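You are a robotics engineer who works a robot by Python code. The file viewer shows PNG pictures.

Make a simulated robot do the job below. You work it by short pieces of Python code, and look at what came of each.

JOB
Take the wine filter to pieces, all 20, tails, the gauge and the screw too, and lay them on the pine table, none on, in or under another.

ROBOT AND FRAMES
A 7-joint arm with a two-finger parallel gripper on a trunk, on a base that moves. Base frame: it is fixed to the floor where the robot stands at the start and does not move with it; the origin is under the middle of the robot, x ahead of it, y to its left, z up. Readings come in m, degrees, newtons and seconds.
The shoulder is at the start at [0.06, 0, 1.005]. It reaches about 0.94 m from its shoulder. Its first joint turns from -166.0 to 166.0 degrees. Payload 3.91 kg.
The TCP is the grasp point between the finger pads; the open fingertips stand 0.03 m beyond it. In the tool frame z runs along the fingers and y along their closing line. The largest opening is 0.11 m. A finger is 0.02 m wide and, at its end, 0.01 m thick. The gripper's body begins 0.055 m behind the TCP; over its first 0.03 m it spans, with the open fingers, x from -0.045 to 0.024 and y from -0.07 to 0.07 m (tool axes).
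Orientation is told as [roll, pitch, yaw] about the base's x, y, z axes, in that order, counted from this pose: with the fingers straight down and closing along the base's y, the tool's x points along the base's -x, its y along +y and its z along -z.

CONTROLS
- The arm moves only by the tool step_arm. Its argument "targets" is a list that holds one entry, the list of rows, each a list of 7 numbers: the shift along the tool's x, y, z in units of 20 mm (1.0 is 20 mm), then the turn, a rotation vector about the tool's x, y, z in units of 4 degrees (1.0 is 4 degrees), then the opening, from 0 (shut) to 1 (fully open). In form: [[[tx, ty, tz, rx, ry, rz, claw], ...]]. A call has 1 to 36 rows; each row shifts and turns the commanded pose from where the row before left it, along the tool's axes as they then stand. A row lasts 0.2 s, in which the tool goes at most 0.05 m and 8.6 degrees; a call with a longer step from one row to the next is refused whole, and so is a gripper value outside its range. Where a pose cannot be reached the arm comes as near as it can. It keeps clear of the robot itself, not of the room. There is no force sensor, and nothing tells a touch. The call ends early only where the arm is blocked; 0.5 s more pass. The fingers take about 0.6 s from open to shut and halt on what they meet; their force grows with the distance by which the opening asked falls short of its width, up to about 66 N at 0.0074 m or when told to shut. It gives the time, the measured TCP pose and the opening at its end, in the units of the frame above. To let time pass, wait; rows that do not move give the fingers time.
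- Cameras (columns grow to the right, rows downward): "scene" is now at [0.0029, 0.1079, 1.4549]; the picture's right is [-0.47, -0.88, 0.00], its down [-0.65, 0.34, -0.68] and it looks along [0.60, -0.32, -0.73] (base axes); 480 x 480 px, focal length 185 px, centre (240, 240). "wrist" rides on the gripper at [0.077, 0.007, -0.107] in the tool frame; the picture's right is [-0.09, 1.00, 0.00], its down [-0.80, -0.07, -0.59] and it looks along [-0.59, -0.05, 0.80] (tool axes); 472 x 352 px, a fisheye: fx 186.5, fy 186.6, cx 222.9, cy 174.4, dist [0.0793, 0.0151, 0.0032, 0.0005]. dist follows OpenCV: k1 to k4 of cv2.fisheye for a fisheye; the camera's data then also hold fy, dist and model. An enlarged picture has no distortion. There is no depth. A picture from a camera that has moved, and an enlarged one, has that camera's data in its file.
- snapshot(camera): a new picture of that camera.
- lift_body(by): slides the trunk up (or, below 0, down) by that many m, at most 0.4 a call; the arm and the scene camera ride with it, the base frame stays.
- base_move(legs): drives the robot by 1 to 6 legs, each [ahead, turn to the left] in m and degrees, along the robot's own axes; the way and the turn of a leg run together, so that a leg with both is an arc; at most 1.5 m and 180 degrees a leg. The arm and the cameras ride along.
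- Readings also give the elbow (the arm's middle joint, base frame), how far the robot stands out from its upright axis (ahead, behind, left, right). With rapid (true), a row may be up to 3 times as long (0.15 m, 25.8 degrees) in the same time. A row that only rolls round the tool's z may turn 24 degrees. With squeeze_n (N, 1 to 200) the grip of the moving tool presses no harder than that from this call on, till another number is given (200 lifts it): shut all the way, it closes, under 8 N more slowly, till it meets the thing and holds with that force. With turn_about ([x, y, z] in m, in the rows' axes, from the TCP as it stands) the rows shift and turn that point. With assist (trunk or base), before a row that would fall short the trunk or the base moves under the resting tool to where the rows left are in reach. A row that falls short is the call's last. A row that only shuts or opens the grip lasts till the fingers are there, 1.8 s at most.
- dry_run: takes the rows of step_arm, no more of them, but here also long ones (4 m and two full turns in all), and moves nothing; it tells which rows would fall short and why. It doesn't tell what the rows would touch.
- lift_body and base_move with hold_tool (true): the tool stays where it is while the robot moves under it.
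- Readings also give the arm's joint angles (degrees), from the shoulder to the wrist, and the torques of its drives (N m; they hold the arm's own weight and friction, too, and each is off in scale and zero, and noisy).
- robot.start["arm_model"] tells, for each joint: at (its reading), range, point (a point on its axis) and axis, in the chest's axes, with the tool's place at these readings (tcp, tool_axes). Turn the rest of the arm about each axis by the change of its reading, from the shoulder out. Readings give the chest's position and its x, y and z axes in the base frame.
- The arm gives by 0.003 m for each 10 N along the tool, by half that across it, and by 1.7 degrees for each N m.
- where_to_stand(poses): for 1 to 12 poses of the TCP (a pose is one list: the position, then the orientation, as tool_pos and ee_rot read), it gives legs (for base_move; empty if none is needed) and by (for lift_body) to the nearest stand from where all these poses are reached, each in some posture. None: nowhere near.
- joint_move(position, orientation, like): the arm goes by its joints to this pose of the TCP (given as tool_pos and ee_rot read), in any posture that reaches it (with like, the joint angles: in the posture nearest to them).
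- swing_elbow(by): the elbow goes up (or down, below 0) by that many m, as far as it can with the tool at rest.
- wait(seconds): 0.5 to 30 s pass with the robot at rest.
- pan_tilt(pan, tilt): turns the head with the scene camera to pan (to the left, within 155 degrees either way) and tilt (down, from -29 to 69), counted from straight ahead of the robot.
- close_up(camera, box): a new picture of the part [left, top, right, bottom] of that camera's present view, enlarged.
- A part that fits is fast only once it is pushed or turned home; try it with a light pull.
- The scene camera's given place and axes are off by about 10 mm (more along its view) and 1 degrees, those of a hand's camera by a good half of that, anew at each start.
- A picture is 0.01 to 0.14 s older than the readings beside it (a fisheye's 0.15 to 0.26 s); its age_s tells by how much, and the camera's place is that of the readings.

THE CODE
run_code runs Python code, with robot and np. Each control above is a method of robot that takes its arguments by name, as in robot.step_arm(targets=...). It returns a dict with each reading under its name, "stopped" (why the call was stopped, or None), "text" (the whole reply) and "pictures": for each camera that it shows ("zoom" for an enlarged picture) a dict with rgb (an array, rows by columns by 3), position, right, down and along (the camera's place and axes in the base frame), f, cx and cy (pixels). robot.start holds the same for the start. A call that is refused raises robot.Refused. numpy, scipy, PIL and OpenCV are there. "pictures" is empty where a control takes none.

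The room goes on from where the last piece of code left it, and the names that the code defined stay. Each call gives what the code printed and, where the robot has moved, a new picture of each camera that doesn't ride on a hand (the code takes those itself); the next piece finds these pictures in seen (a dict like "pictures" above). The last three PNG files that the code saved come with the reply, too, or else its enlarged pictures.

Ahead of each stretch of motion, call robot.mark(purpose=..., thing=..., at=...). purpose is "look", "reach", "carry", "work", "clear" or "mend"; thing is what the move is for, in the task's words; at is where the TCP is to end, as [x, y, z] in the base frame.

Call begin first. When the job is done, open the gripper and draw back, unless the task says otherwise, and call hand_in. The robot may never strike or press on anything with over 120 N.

Request:
begin()

```text
The code runs in /workdir/runs/start0.
clock: 0.0
tool_pos: [0.324, -0.2552, 1.1257]
ee_rot: [0.0, 0.0, 0.1]
opening: 0.1098
joint angles: [38.1, -2.9, -5.6, 108.2, -0.3, 74.7, -43.6]
joint torques: [0.11, -8.39, 0.35, -8.65, -0.02, 0.05, -0.05]
elbow: [0.0739, -0.0113, 1.3875]
trunk travel left (down, up): [-0.45, 0.16]
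robot x, y, heading: [0.0021, -0.0033, -0.0]
stands out: [0.379, 0.25, 0.258, 0.324]
chest position: [0.0006, -0.0005, 1.0049]
chest axes: [[1.0, 0.0, 0.0], [0.0, 1.0, 0.0], [0.0, 0.0, 1.0]]
head pan, tilt: [-27.9, 47.2]
at 0 s; pictures: scene
```

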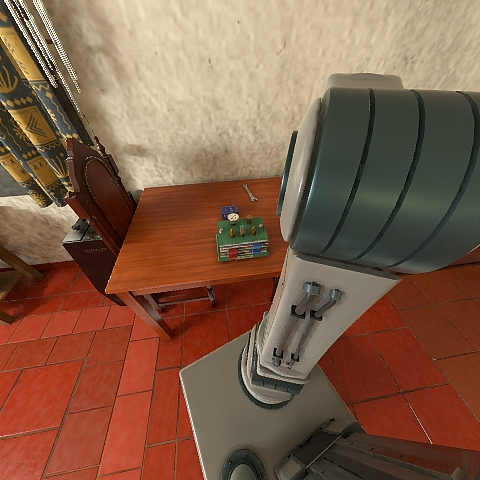

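```python
print(robot.start.keys())
print(robot.start['text'])
print(robot.start['arm_model'])
r=robot.close_up(camera='scene',box=[200,180,290,270])
print(r['text'])
from PIL import Image
Image.fromarray(r['pictures']['zoom']['rgb']).save('a.png')
r=robot.snapshot(camera='wrist')
print(r['text'])
Image.fromarray(r['pictures']['wrist']['rgb']).save('b.png')
r=robot.close_up(camera='scene',box=[90,130,330,370])
Image.fromarray(r['pictures']['zoom']['rgb']).save('c.png')
```

```text
dict_keys(['stopped', 'text', 'clock', 'tool_pos', 'ee_rot', 'opening', 'joint angles', 'joint torques', 'elbow', 'trunk travel left (down, up)', 'robot x, y, heading', 'stands out', 'chest position', 'chest axes', 'head pan, tilt', 'pictures', 'arm_model'])
clock: 0.0
tool_pos: [0.324, -0.2552, 1.1257]
ee_rot: [0.0, 0.0, 0.1]
opening: 0.1098
joint angles: [38.1, -2.9, -5.6, 108.2, -0.3, 74.7, -43.6]
joint torques: [0.11, -8.39, 0.35, -8.65, -0.02, 0.05, -0.05]
elbow: [0.0739, -0.0113, 1.3875]
trunk travel left (down, up): [-0.45, 0.16]
robot x, y, heading: [0.0021, -0.0033, -0.0]
stands out: [0.379, 0.25, 0.258, 0.324]
chest position: [0.0006, -0.0005, 1.0049]
chest axes: [[1.0, 0.0, 0.0], [0.0, 1.0, 0.0], [0.0, 0.0, 1.0]]
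head pan, tilt: [-27.9, 47.2]
{'at': [38.1, -2.87, -5.6, 108.16, -0.29, 74.69, -43.62], 'range': [[-164.0, 164.0], [-84.0, 118.0], [-147.0, 147.0], [2.0, 147.0], [-164.0, 164.0], [-115.0, 115.0], [-172.0, 172.0]], 'point': [[0.06, 0.0, -0.1599], [0.06, 0.0, 0.0001], [0.0555, 0.0035, 0.1139], [0.0723, -0.0144, 0.3815], [0.1576, -0.0959, 0.3884], [0.3238, -0.2542, 0.3255], [0.3238, -0.2542, 0.2555]], 'axis': [[0.0, 0.0, -1.0], [0.617, 0.7869, 0.0], [-0.0394, 0.0309, 0.9987], [0.6908, 0.7231, 0.0049], [0.6983, -0.6653, -0.264], [0.6898, 0.724, 0.0], [0.0, 0.0, -1.0]], 'slides': [False, False, False, False, False, False, False], 'tcp': [0.3238, -0.2542, 0.1205], 'tool_axes': [[-1.0, -0.0001, 0.0], [-0.0001, 1.0, 0.0], [0.0, 0.0, -1.0]]}
5.33 times; it has an f, cx and cy of its own
taken
at 0 s; pictures: a.png, b.png, c.png
```

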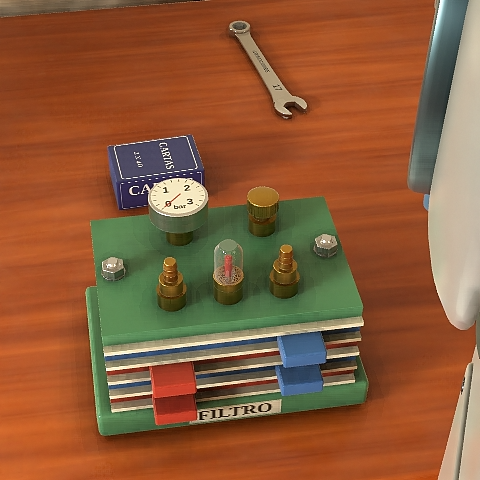

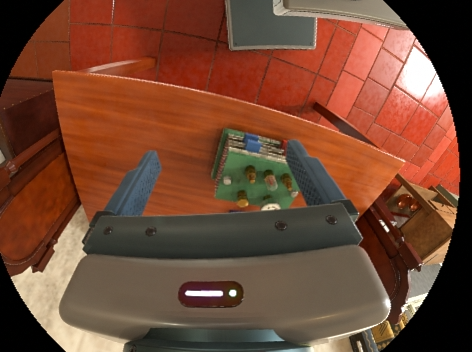

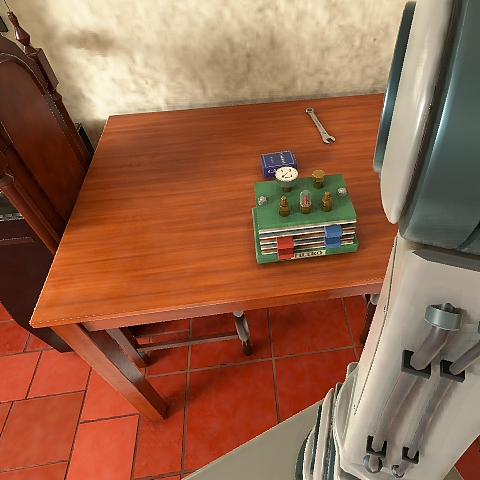

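```python
def save(p,n):
    Image.fromarray(p['rgb']).save(n)
def info(p):
    return {k:v for k,v in p.items() if k!='rgb'}
r=robot.close_up(camera='scene',box=[212,205,274,267]); z1=r['pictures']['zoom']; print(r['text'],info(z1))
Image.fromarray(z1['rgb']).resize((960,960),Image.LANCZOS).save('a.png')
r=robot.close_up(camera='wrist',box=[205,120,310,220]); z2=r['pictures']['zoom']; print(r['text'],info(z2), z2['rgb'].shape)
Image.fromarray(z2['rgb']).resize((z2['rgb'].shape[1]*2,z2['rgb'].shape[0]*2),Image.LANCZOS).save('b.png')
r=robot.snapshot(camera='wrist'); w0=r['pictures']['wrist']; print(info(w0))
r=robot.snapshot(camera='scene'); s0=r['pictures']['scene']; print(info(s0))
```

```text
7.74 times; it has an f, cx and cy of its own {'position': array([0.0029, 0.1079, 1.4549]), 'right': array([-0.4682, -0.8836,  0.    ]), 'down': array([-0.6482,  0.3435, -0.6796]), 'along': array([ 0.6005, -0.3182, -0.7336]), 'f': 1433.3, 'cx': 216.8, 'cy': 271.0, 'age_s': 0.045}
4.19 times; it has an f, cx and cy of its own {'position': array([ 0.2463, -0.2479,  1.232 ]), 'right': array([8.85e-02, 9.96e-01, 1.00e-04]), 'down': array([ 0.8005, -0.0712,  0.5951]), 'along': array([ 0.5928, -0.0526, -0.8036]), 'f': 780.8, 'cx': 76.8, 'cy': 256.5, 'age_s': 0.193} (472, 472, 3)
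{'position': array([ 0.2463, -0.2479,  1.232 ]), 'right': array([8.85e-02, 9.96e-01, 1.00e-04]), 'down': array([ 0.8005, -0.0712,  0.5951]), 'along': array([ 0.5928, -0.0526, -0.8036]), 'f': 186.5, 'cx': 222.9, 'cy': 174.4, 'fy': 186.6, 'dist': array([0.0793, 0.0151, 0.0032, 0.0005]), 'model': 'fisheye', 'age_s': 0.193}
{'position': array([0.0029, 0.1079, 1.4549]), 'right': array([-0.4682, -0.8836,  0.    ]), 'down': array([-0.6482,  0.3435, -0.6796]), 'along': array([ 0.6005, -0.3182, -0.7336]), 'f': 185.1, 'cx': 240.0, 'cy': 240.0, 'age_s': 0.045}
at 0 s; pictures: a.png, b.png
```

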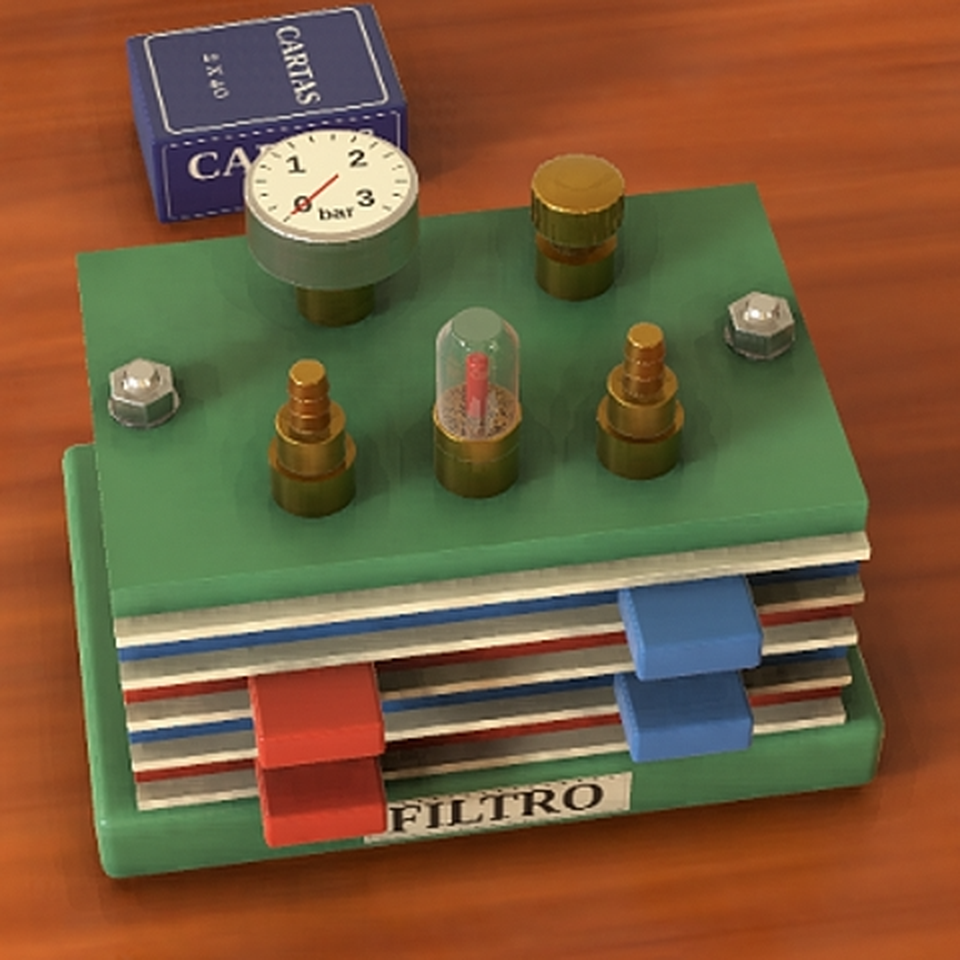

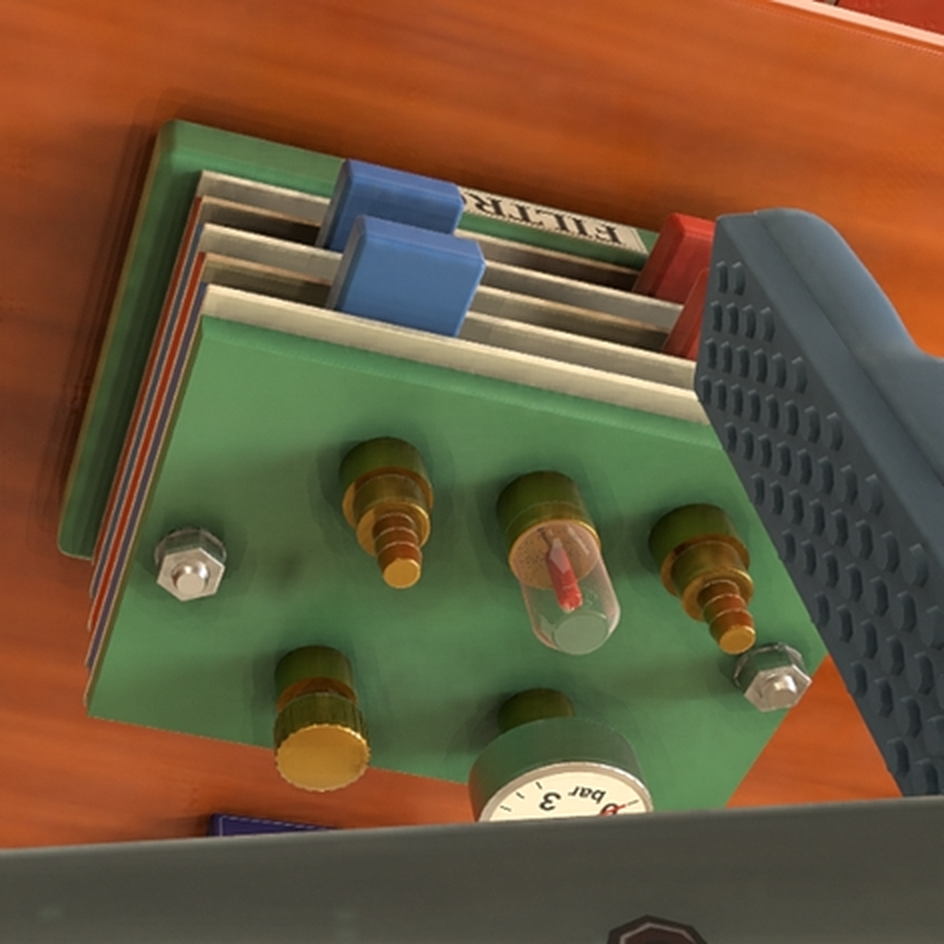

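```python
r=robot.close_up(camera='scene',box=[0,150,170,330]); save(r['pictures']['zoom'],'a.png')
r=robot.close_up(camera='wrist',box=[350,140,470,320]); save(r['pictures']['zoom'],'b.png')
Image.fromarray(w0['rgb']).resize((1416,1056),Image.LANCZOS).save('c.png')
```

```text
at 0 s; pictures: a.png, b.png, c.png
```

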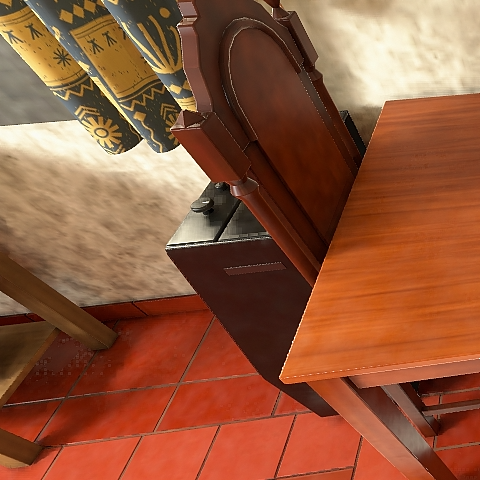

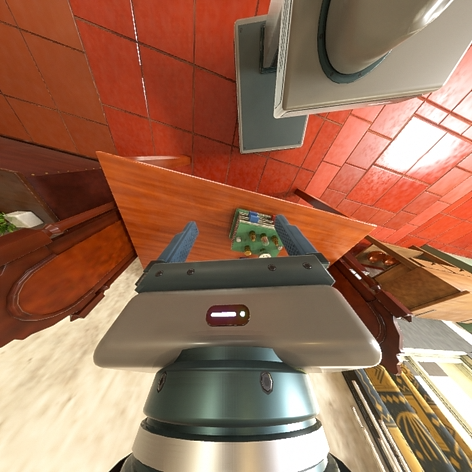

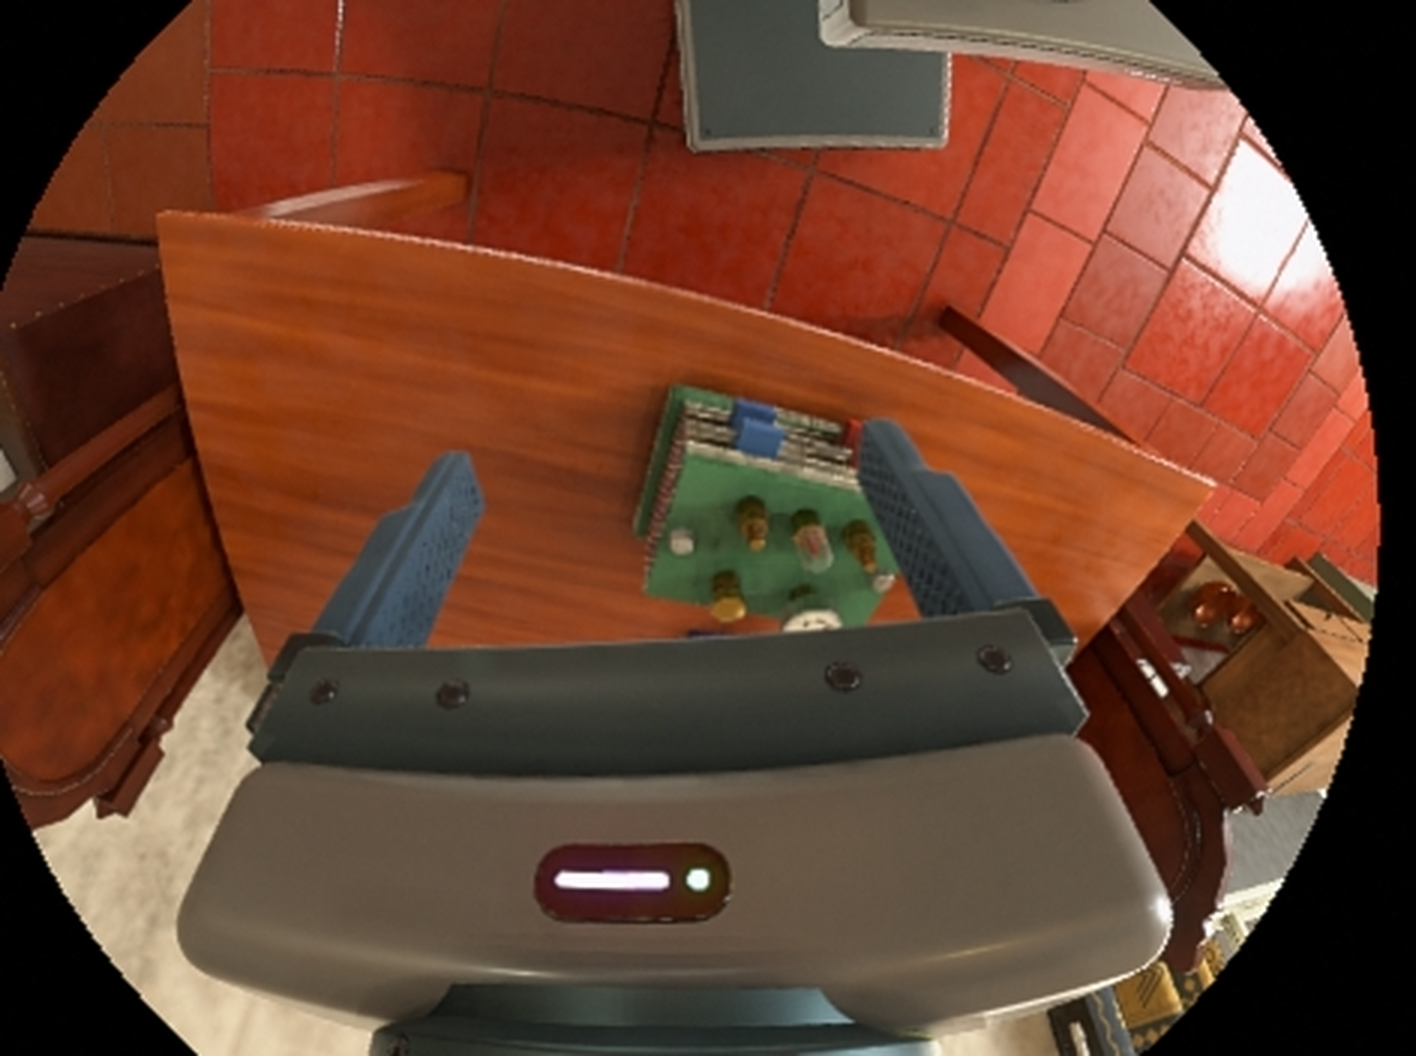

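```python
import cv2
def ray(p,u,v,s=1.0):
    u=(u+0.5)/s-0.5 if s!=1 else u; v=(v+0.5)/s-0.5 if s!=1 else v
    if p.get('model')=='fisheye':
        K=np.array([[p['f'],0,p['cx']],[0,p['fy'],p['cy']],[0,0,1]])
        xd=(u-p['cx'])/p['f']; yd=(v-p['cy'])/p['fy']; td=np.hypot(xd,yd)
        k=p['dist']; t=td
        for _ in range(30):
            f=t*(1+k[0]*t**2+k[1]*t**4+k[2]*t**6+k[3]*t**8)-td
            df=1+3*k[0]*t**2+5*k[1]*t**4+7*k[2]*t**6+9*k[3]*t**8
            t-=f/df
        x,y,z=np.sin(t)*xd/max(td,1e-9),np.sin(t)*yd/max(td,1e-9),np.cos(t)
    else:
        x,y,z=(u-p['cx'])/p['f'],(v-p['cy'])/p['f'],1
    d=x*p['right']+y*p['down']+z*p['along']
    return np.array(p['position']),d/np.linalg.norm(d)
def tri(*rays):
    A=np.zeros((3,3));b=np.zeros(3)
    for o,d in rays:
        M=np.eye(3)-np.outer(d,d);A+=M;b+=M@o
    x=np.linalg.solve(A,b)
    e=[np.linalg.norm(np.cross(x-o,d)) for o,d in rays]
    return x,np.array(e)
def onz(r,z):
    o,d=r; return o+d*(z-o[2])/d[2]
def proj(p,X,s=1.0):
    v=np.array(X)-p['position']; x,y,z=v@p['right'],v@p['down'],v@p['along']
    if p.get('model')=='fisheye':
        rr=np.hypot(x,y);t=np.arctan2(rr,z);k=p['dist']
        td=t*(1+k[0]*t**2+k[1]*t**4+k[2]*t**6+k[3]*t**8)
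        u,w=p['cx']+p['f']*td*x/rr,p['cy']+p['fy']*td*y/rr
    else:
        u,w=p['cx']+p['f']*x/z,p['cy']+p['f']*y/z
    return np.array([(u+.5)*s-.5,(w+.5)*s-.5])
np.set_printoptions(precision=4,suppress=True)
pts={'nutR':((761,305),(188,580)),'nutL':((141,369),(780,695)),'tailR':((645,335),(402,571)),'tailL':((308,372),(737,638)),
'glass':((477,326),(582,630)),'screw':((577,180),(322,757)),'headFR':((866,500),(203,318)),'headBR':((755,184),(88,715)),
'baseFRtop':((880,720),(172,150))}
for k,(a,b) in pts.items():
    print(k,*tri(ray(z1,*a,2),ray(z2,*b,2)))
r=robot.close_up(camera='scene',box=[90,130,330,370]); zt=r['pictures']['zoom']
print('table FL',*tri(ray(zt,30,324),ray(w0,1216,485,3)))
```

```text
nutR [ 0.5077 -0.2631  0.8968] [0.0073 0.0073]
nutL [ 0.5682 -0.0948  0.8949] [0.0066 0.0066]
tailR [ 0.4853 -0.209   0.927 ] [0.0072 0.0072]
tailL [ 0.5166 -0.123   0.9253] [0.007 0.007]
glass [ 0.5006 -0.1658  0.9364] [0.0069 0.0069]
screw [ 0.555  -0.2292  0.9214] [0.0064 0.0064]
headFR [ 0.4377 -0.2543  0.8812] [0.0058 0.0058]
headBR [ 0.5613 -0.2962  0.8902] [0.0077 0.0077]
baseFRtop [ 0.4279 -0.2619  0.7929] [0.0081 0.0081]
table FL [0.5913 0.4324 0.7511] [0.0077 0.0077]
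at 0 s; pictures: 011_zoom.png
```

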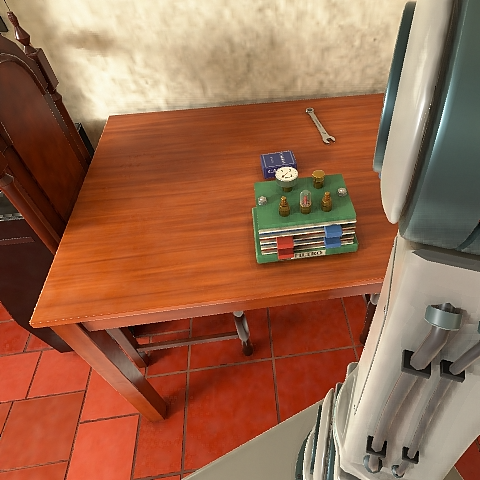

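```python
for z in (0.75,0.77):
    print(z)
    print('FL',onz(ray(zt,30,324),z),'BL',onz(ray(zt,109,116),z),'Bmid',onz(ray(zt,383,94),z),'Fmid',onz(ray(zt,383,280),z))
    print('wFL',onz(ray(w0,1216,485,3),z),'wFR',onz(ray(w0,159,213,3),z),'wR',onz(ray(w0,268,665,3),z))
    print('spanner',onz(ray(zt,310,110),z),onz(ray(zt,331,142),z))
    print('box',onz(ray(z1,160,221,2),z),onz(ray(z1,405,190,2),z), onz(ray(z1,128,38,2),z+.035),onz(ray(z1,373,6,2),z+.035))
    print('base',onz(ray(z1,105,878,2),z),onz(ray(z1,878,780,2),z),onz(ray(z2,172,120,2),z),onz(ray(z2,58,550,2),z))
def zoom(cam,box,name=None,s=2):
    r=robot.close_up(camera=cam,box=[int(round(b)) for b in box]); p=r['pictures']['zoom']
    if name: Image.fromarray(p['rgb']).resize((p['rgb'].shape[1]*s,p['rgb'].shape[0]*s),Image.LANCZOS).save(name)
    return p
zoom('wrist',[214,168,240,194],'a.png')
zoom('scene',[250,215,274,239],'b.png')
zoom('scene',[213,222,237,246],'c.png')
```

```text
0.75
FL [0.5823 0.4301 0.75  ] BL [1.3329 0.1613 0.75  ] Bmid [ 1.0077 -0.7805  0.75  ] Fmid [ 0.3292 -0.2769  0.75  ]
wFL [0.6016 0.4416 0.75  ] wFR [ 0.1939 -0.7288  0.75  ] wR [ 0.8243 -0.9451  0.75  ]
spanner [ 1.0375 -0.4808  0.75  ] [ 0.836  -0.4467  0.75  ]
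box [ 0.7728 -0.184   0.75  ] [ 0.7457 -0.2732  0.75  ] [ 0.8371 -0.2023  0.785 ] [ 0.8113 -0.2938  0.785 ]
base [ 0.5043 -0.0452  0.75  ] [ 0.4262 -0.2728  0.75  ] [ 0.4445 -0.2596  0.75  ] [ 0.6162 -0.3184  0.75  ]
0.77
FL [0.5658 0.4209 0.77  ] BL [1.2952 0.1597 0.77  ] Bmid [ 0.9792 -0.7553  0.77  ] Fmid [ 0.3199 -0.266   0.77  ]
wFL [0.5869 0.413  0.77  ] wFR [ 0.196  -0.7088  0.77  ] wR [ 0.8003 -0.9162  0.77  ]
spanner [ 1.0081 -0.4641  0.77  ] [ 0.8124 -0.4309  0.77  ]
box [ 0.7509 -0.1757  0.77  ] [ 0.7246 -0.2624  0.77  ] [ 0.8122 -0.193   0.805 ] [ 0.7872 -0.2818  0.805 ]
base [ 0.4901 -0.0408  0.77  ] [ 0.4141 -0.262   0.77  ] [ 0.4363 -0.2592  0.77  ] [ 0.6009 -0.3155  0.77  ]
at 0 s; pictures: a.png, b.png, c.png
```

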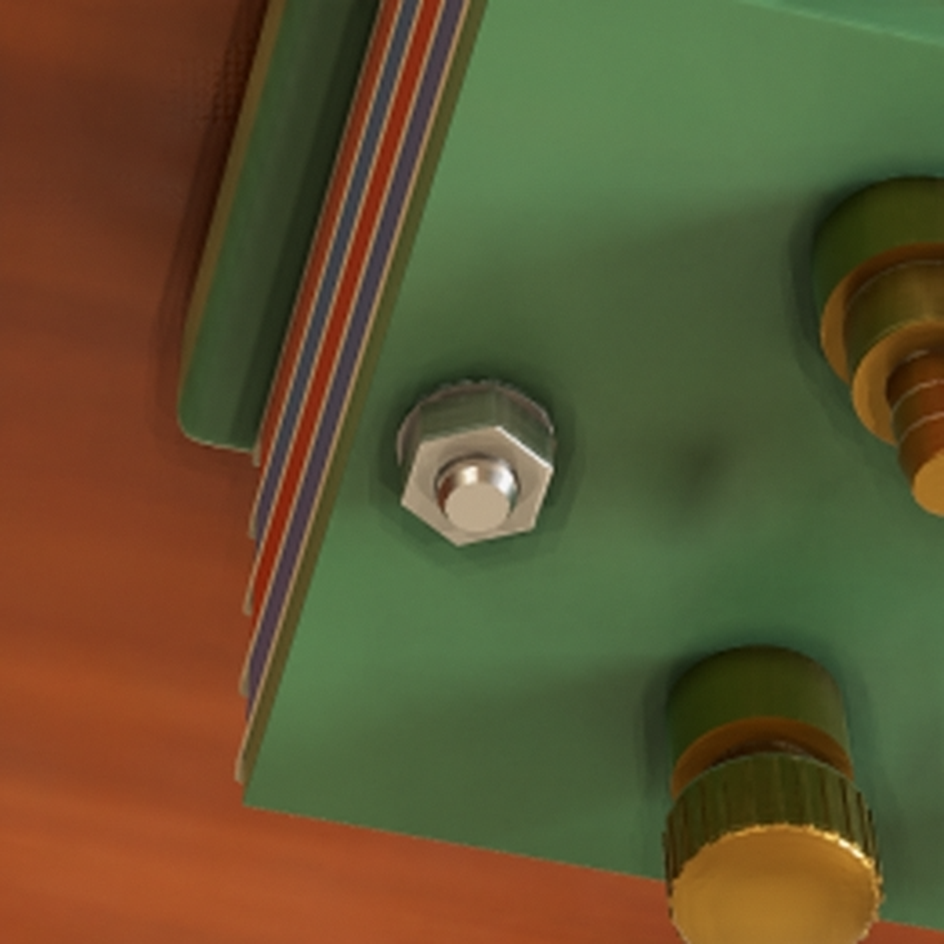

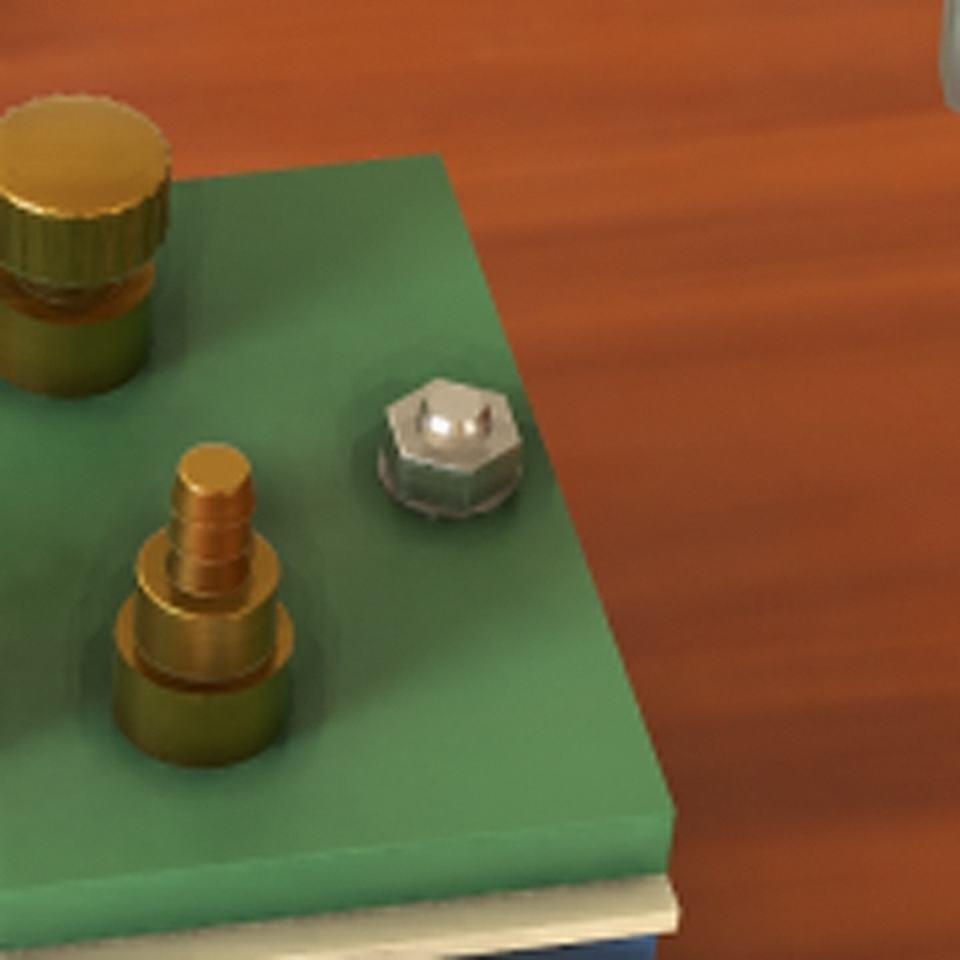

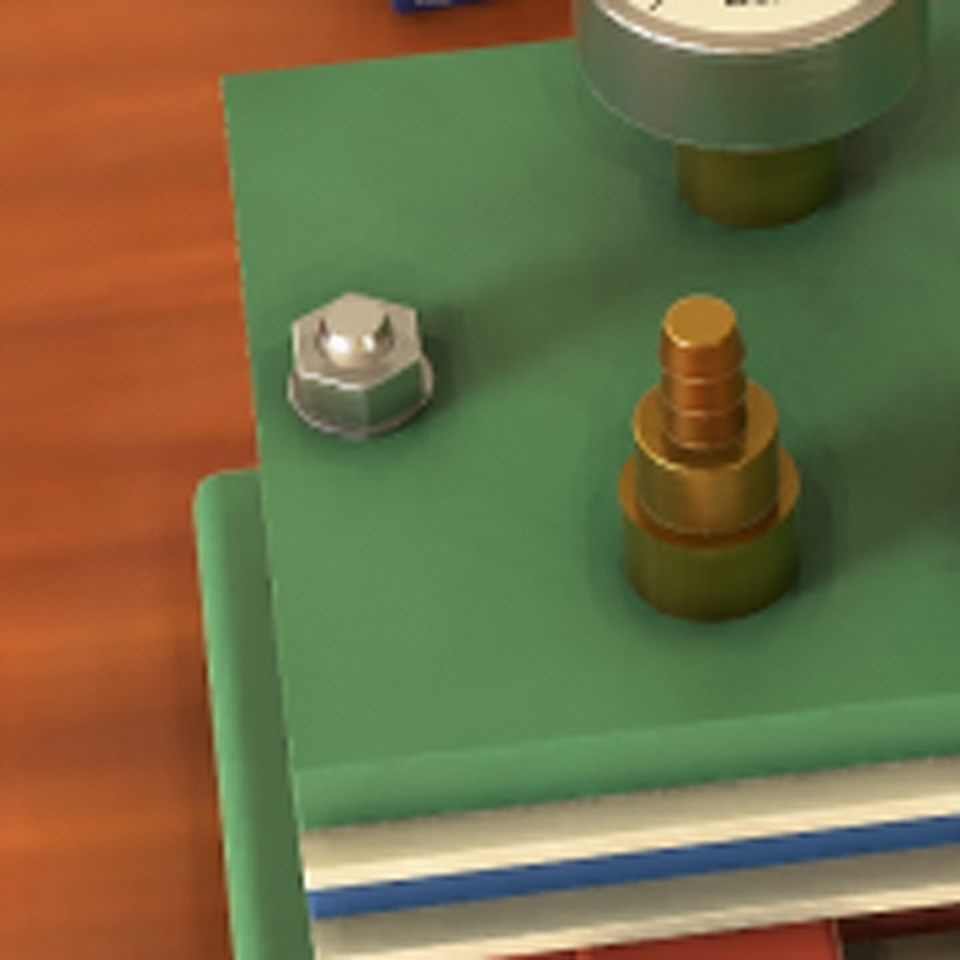

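```python
zoom('scene',[234,223,252,241],'a.png')
zoom('wrist',[256,162,286,192],'b.png')
zoom('scene',[240,212,258,230],'c.png')
```

```text
at 0 s; pictures: a.png, b.png, c.png
```

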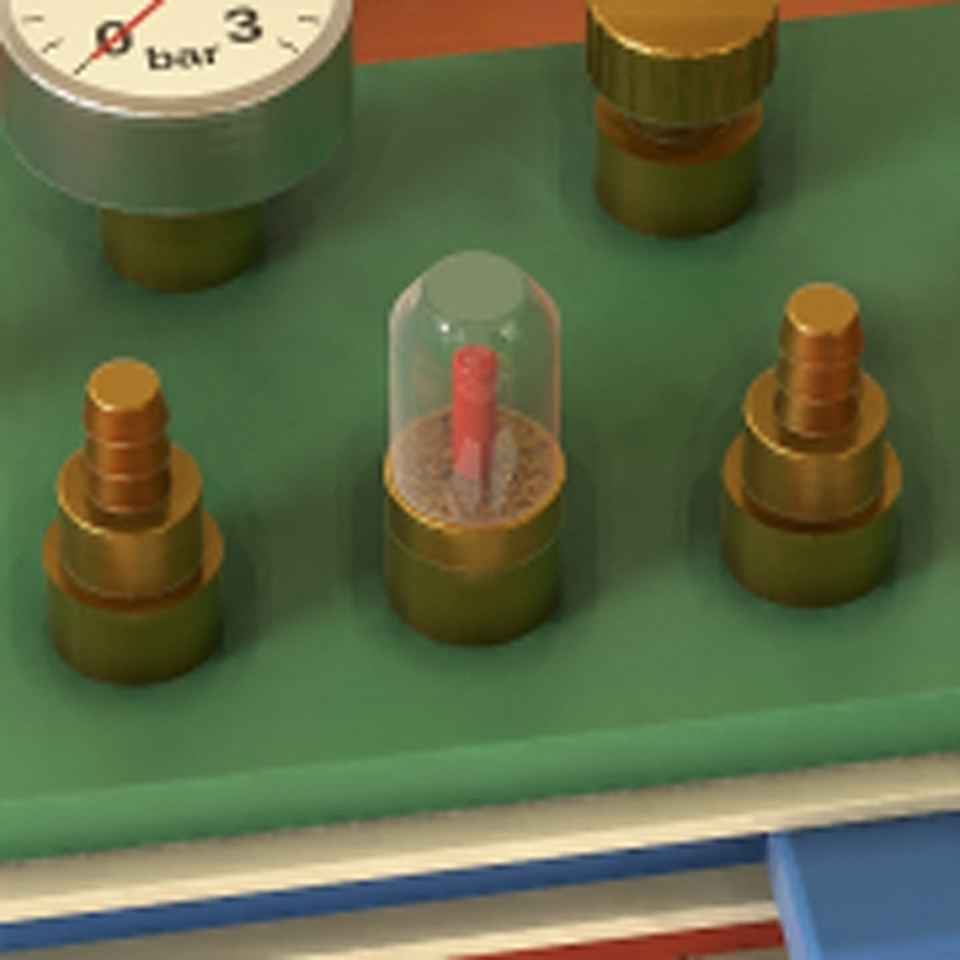

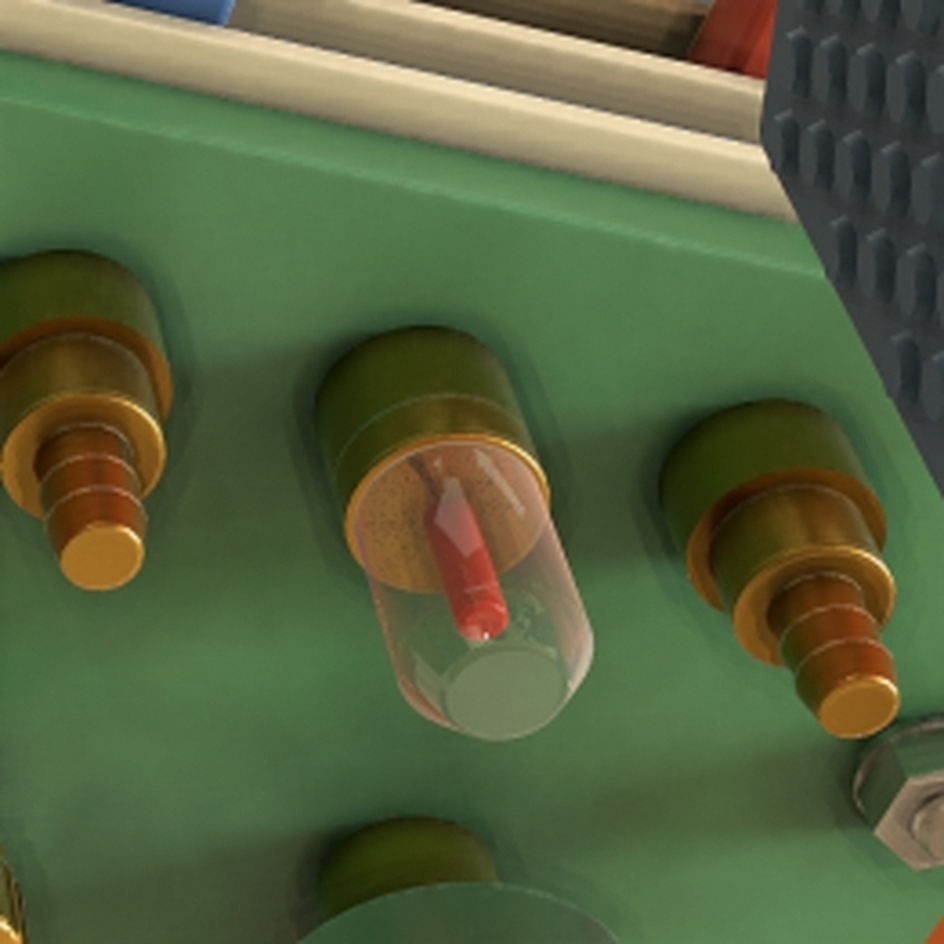

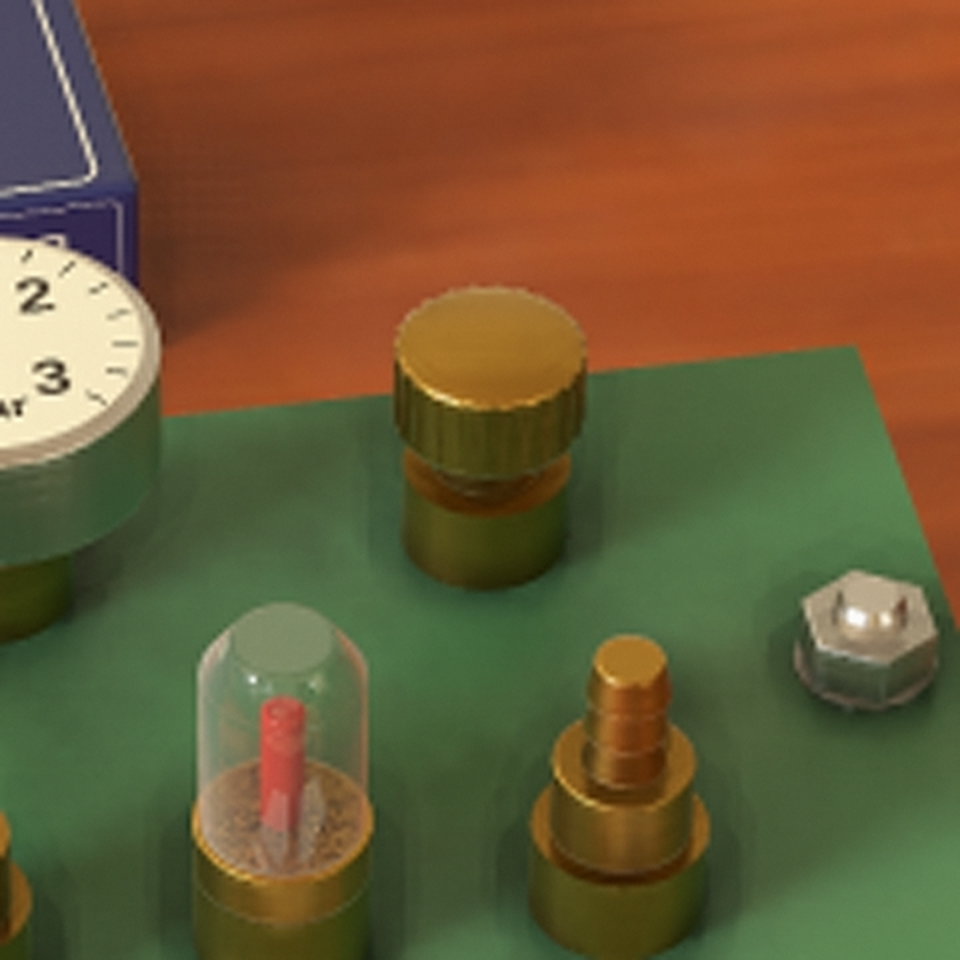

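```python
zoom('scene',[214,238,242,266],'a.png')
zoom('scene',[246,232,274,260],'b.png')
zoom('wrist',[218,122,262,166],'c.png')
```

```text
at 0 s; pictures: a.png, b.png, c.png
```

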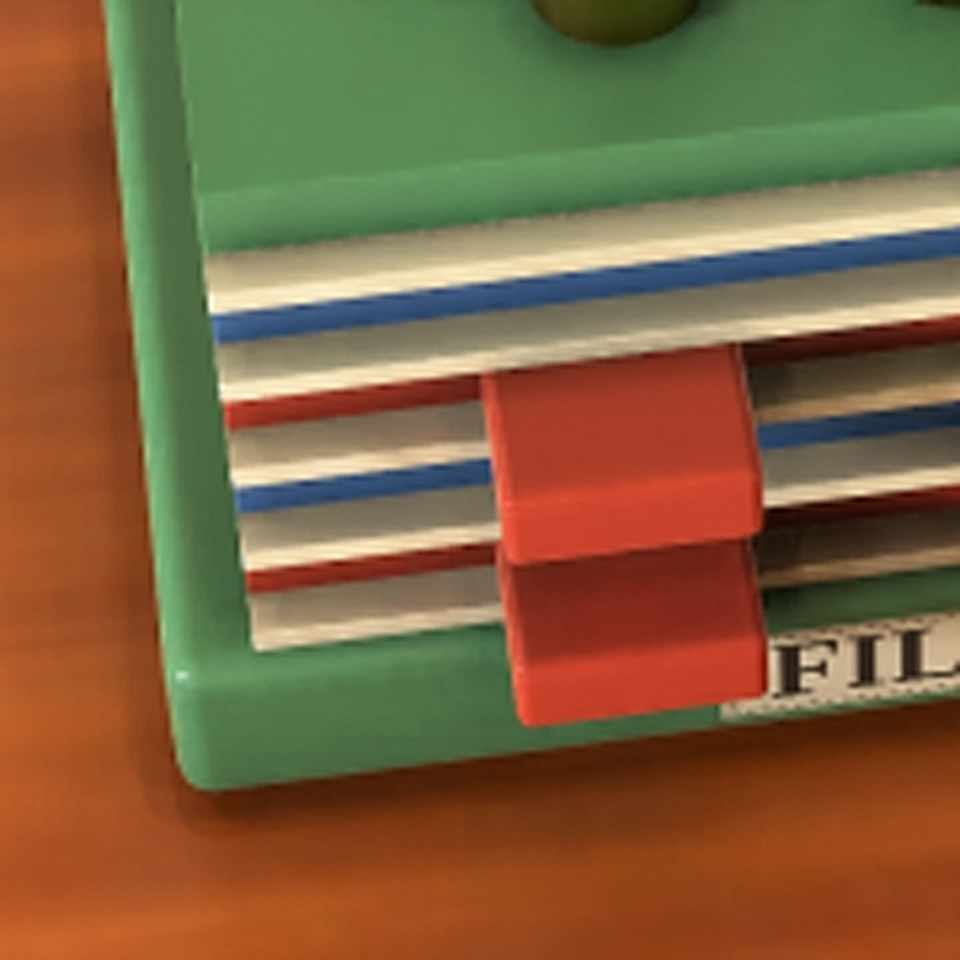

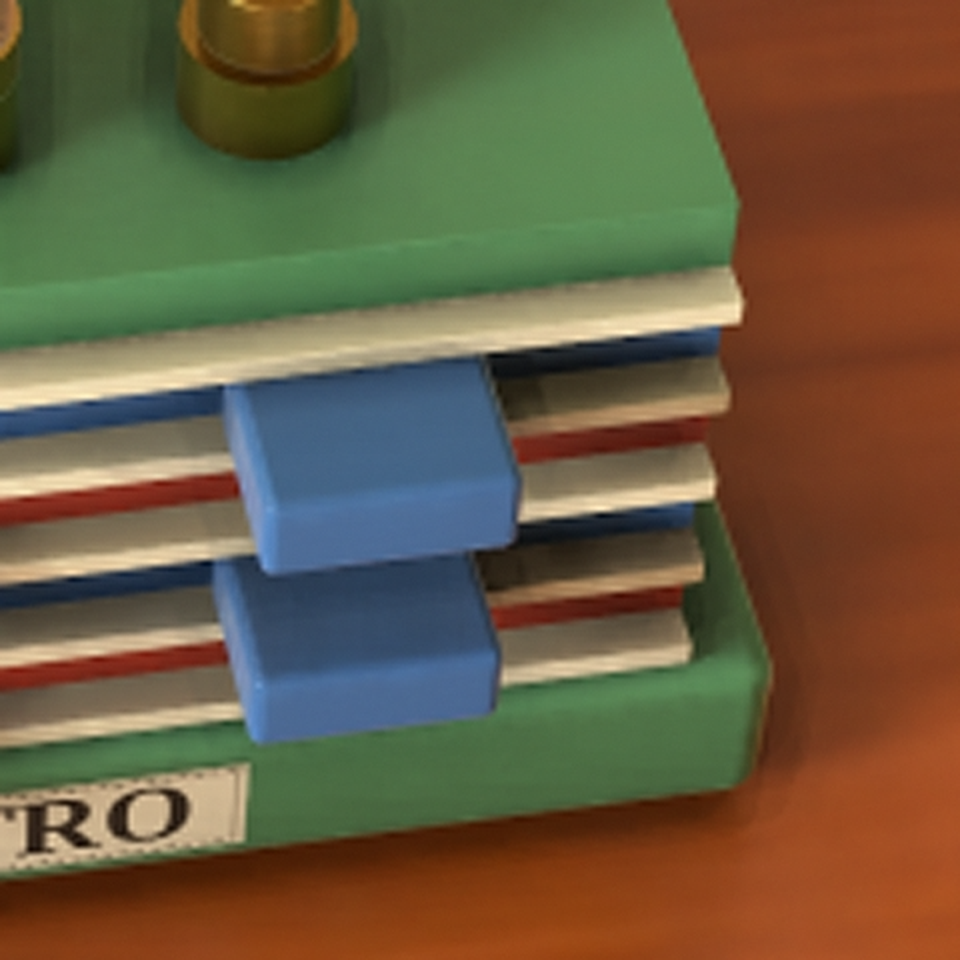

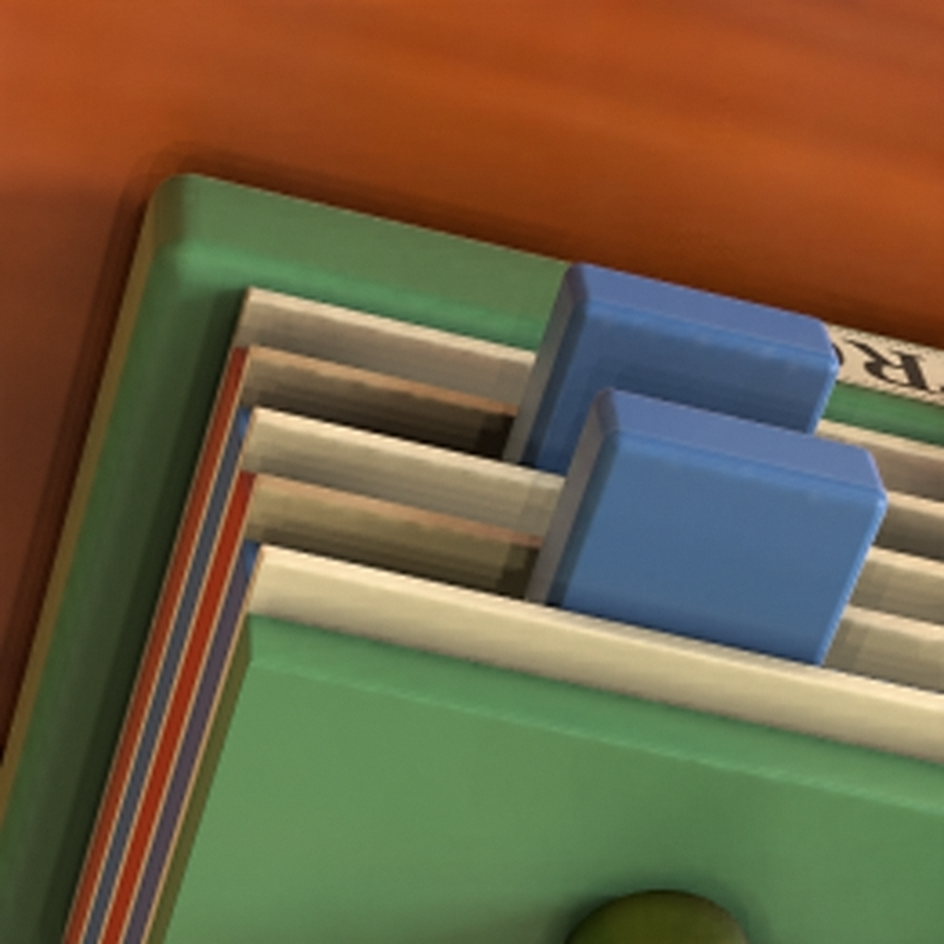

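```python
from scipy.spatial.transform import Rotation as Rot
from scipy.optimize import least_squares
R0=np.diag([-1.,1,-1])
def Rof(rpy): return Rot.from_euler('xyz',rpy,degrees=True).as_matrix()@R0
def rpyof(R): return Rot.from_matrix(R@R0.T).as_euler('xyz',degrees=True)
def Rz(a): return Rot.from_euler('z',a,degrees=True).as_matrix()
def Ryaw(a): return Rz(a)@R0
class S: pass
S.p=np.array(robot.start['tool_pos'],float); S.R=Rof([0,0,0.0]); S.g=1.0; S.last=robot.start; S.yaw=0.0
def rows_from(poses,p=None,R=None):
    p=S.p.copy() if p is None else p; R=S.R.copy() if R is None else R
    rows=[]
    for (q,Q,g) in poses:
        t=R.T@(q-p)/0.02; r=Rot.from_matrix(R.T@Q).as_rotvec(degrees=True)/4
        t[np.abs(t)<1e-7]=0; r[np.abs(r)<1e-7]=0
        rows.append([float(x) for x in t]+[float(x) for x in r]+[float(np.clip(g,0,1))]); p,R=q,Q
    return rows
def show(r):
    R=Rof(r['ee_rot'])
    e=Rot.from_matrix(R@S.R.T).as_rotvec(degrees=True)
    print('t',r['clock'],'pos',np.array(r['tool_pos']),'err mm',np.round((np.array(r['tool_pos'])-S.p)*1000,1),'rot',r['ee_rot'],'rerr',np.round(e,1),'open',r['opening'])
    print('   q',r['joint angles'],'tau',r['joint torques'],'chest z',r['chest position'][2], 'STOP '+str(r['stopped']) if r['stopped'] else '')
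def run(poses,quiet=False,**kw):
    r=None
    for i in range(0,len(poses),36):
        ch=poses[i:i+36]
        r=robot.step_arm(targets=[rows_from(ch)],**kw)
        S.p,S.R,S.g=ch[-1][0].copy(),ch[-1][1].copy(),ch[-1][2]; S.last=r
        if r['stopped']:
            print(r['text']); show(r); raise RuntimeError('stopped')
    if not quiet: show(r)
    return r
def dry(poses):
    r=robot.dry_run(targets=[rows_from(poses)]); print(r['text']); return r
TU=np.array([0.943,-0.333,0]);TV=np.array([0.333,0.943,0]);TC=np.array([0.538,-0.179,0])
def T(u,v,z): return TC+u*TU+v*TV+np.array([0,0,z])
for u,v in [(0.12,-0.1),(0.15,0.1),(0.18,-0.1),(0.18,0.1)]:
    print(u,v,T(u,v,0.81)); dry([(T(u,v,1.0),Ryaw(0),0.3),(T(u,v,0.81),Ryaw(0),0.3)])
p=np.array([0.487,-0.209,1.0])
dry([(p,Ryaw(-100),0.3),(p,Ryaw(-190),0.3),(p-[0,0,0.065],Ryaw(-190),0.3)])
```

```text
0.12 -0.1 [ 0.6179 -0.3133  0.81  ]
every row is in reach
0.15 0.1 [ 0.7127 -0.1346  0.81  ]
every row is in reach
0.18 -0.1 [ 0.6744 -0.3332  0.81  ]
every row is in reach
0.18 0.1 [ 0.741  -0.1446  0.81  ]
every row is in reach
every row is in reach
at 0 s; pictures: scene
```

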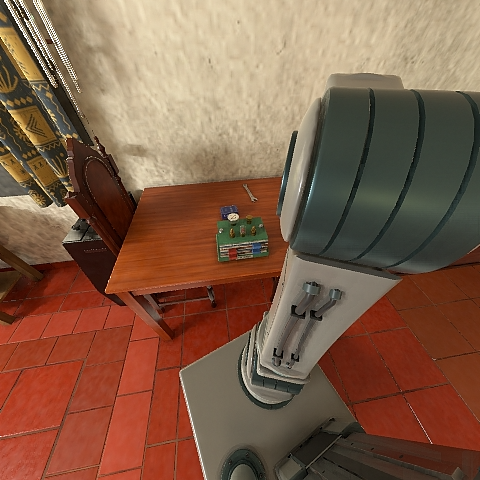

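```python
S.e=np.array([0.,0.,0.])
def W(p,yaw=None,g=None,pitch=0.,roll=0.,v=0.04):
    return dict(p=np.array(p,float),e=None if yaw is None else np.array([roll,pitch,yaw],float),g=g,v=v)
def plan(wps,blend=0.0,w=8.0,ease=True):
    P=[np.r_[S.p,S.e,S.g]];N=[]
    for a in wps:
        x=np.r_[a['p'],P[-1][3:6] if a['e'] is None else a['e'],P[-1][6] if a['g'] is None else a['g']]
        d=x-P[-1]
        n=max(np.linalg.norm(d[:3])/a['v'],np.linalg.norm(d[3:6])/w,abs(d[6])/0.3,0.5)
        P.append(x);N.append(n)
    P=np.array(P);t=np.r_[0,np.cumsum(N)]
    n=int(np.ceil(t[-1]));tt=np.linspace(0,t[-1],n*20+1)
    X=np.stack([np.interp(tt,t,P[:,k]) for k in range(7)],1)
    if ease:
        k=20
        X=np.vstack([np.repeat(X[:1],k,0),X,np.repeat(X[-1:],k,0)])
        X=np.stack([np.convolve(X[:,j],np.ones(k+1)/(k+1),'valid') for j in range(7)],1)
    X=X[20::20]; X[-1]=P[-1]
    return X
def topose(X): return [(x[:3].copy(),Rof(x[3:6]),x[6]) for x in X]
def go(*wps,quiet=False,w=8.0,ease=True,**kw):
    X=plan(wps,w=w,ease=ease); r=run(topose(X),quiet=quiet,**kw); S.e=X[-1][3:6].copy(); return r
def drygo(*wps):
    X=plan(wps); 
    if len(X)>36: X=X[np.linspace(0,len(X)-1,36).astype(int)]
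    return dry(topose(X))
views={}
def wzoom(key,X,half=50,name=None,s=2):
    w=robot.snapshot(camera='wrist')['pictures']['wrist']
    c=proj(w,X); c=np.clip(c,[half,half],[472-half,352-half])
    p=zoom('wrist',[c[0]-half,c[1]-half,c[0]+half,c[1]+half],name,s)
    p['tp']=np.array(S.last['tool_pos']);p['tR']=Rof(S.last['ee_rot']);p['cp']=S.p.copy();p['cR']=S.R.copy();p['full']=w
    views[key]=p; return p
for z in (z2,):
    z['tp']=np.array(robot.start['tool_pos']);z['tR']=Rof(robot.start['ee_rot']);z['cp']=z['tp'];z['cR']=Rof([0,0,0]);views['v0']=z
FC=np.array([0.538,-0.179,0.89])
robot.mark(purpose='reach',thing='right tail',at=[0.487,-0.209,0.935])
go(W([0.43,-0.215,1.07],-65,0.9))
wzoom('v1',FC,75,'a.png')
```

```text
t 2.6 pos [ 0.4297 -0.2131  1.0701] err mm [-0.3  1.9  0.1] rot [-0.2, -0.1, -65.2] rerr [-0.2  0.1 -0.2] open 0.0992
   q [28.9, 7.9, -1.1, 105.0, 0.1, 67.1, 35.1] tau [-0.4, -11.93, 0.31, -8.67, -0.03, 0.16, -0.07] chest z 1.0049
at 3 s; pictures: scene, a.png
```

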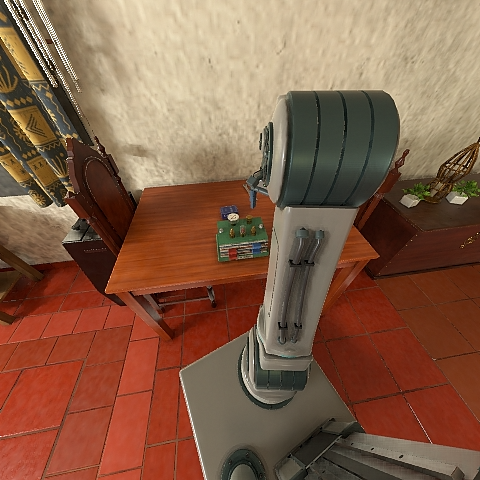

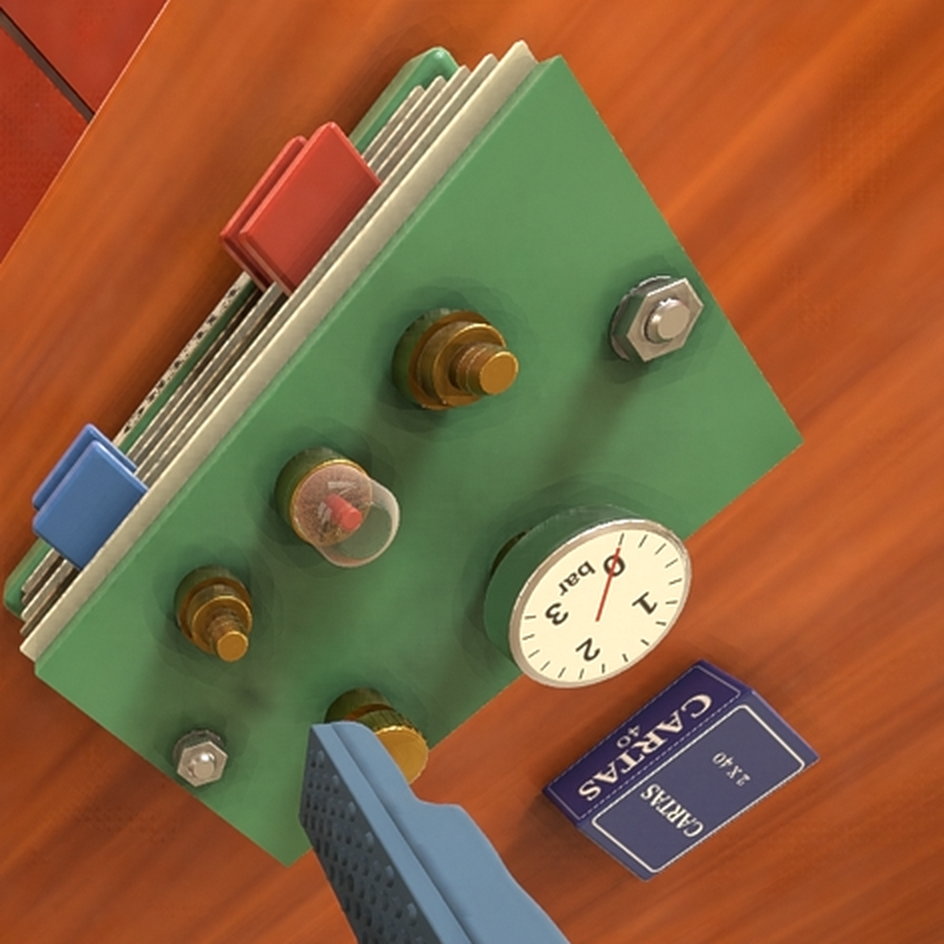

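```python
go(W([0.475,-0.208,1.04],-128,0.7))
wzoom('v2',FC,85,'a.png')
go(W([0.487,-0.209,1.0],-188,0.45))
wzoom('v3',FC+[-0.01,-0.01,0],95,'b.png')
Image.fromarray(views['v3']['full']['rgb']).resize((944,704),Image.LANCZOS).save('c.png')
```

```text
t 5.2 pos [ 0.476  -0.2067  1.0394] err mm [ 1.   1.3 -0.6] rot [-0.1, -0.2, -128.2] rerr [-0.1  0.2 -0.2] open 0.0773
   q [20.2, 14.9, -7.5, 101.0, 2.0, 64.4, 99.9] tau [-0.07, -14.83, -0.07, -8.25, 0.0, 0.13, -0.05] chest z 1.0049 
t 7.6 pos [ 0.4885 -0.2093  0.9992] err mm [ 1.5 -0.3 -0.8] rot [0.0, -0.1, 171.8] rerr [ 0.   0.1 -0.2] open 0.0499
   q [14.1, 19.0, -14.6, 102.6, 5.5, 59.1, 157.5] tau [0.14, -15.49, -0.59, -8.36, -0.08, 0.09, -0.09] chest z 1.0051
at 8 s; pictures: scene, a.png, b.png, c.png
```

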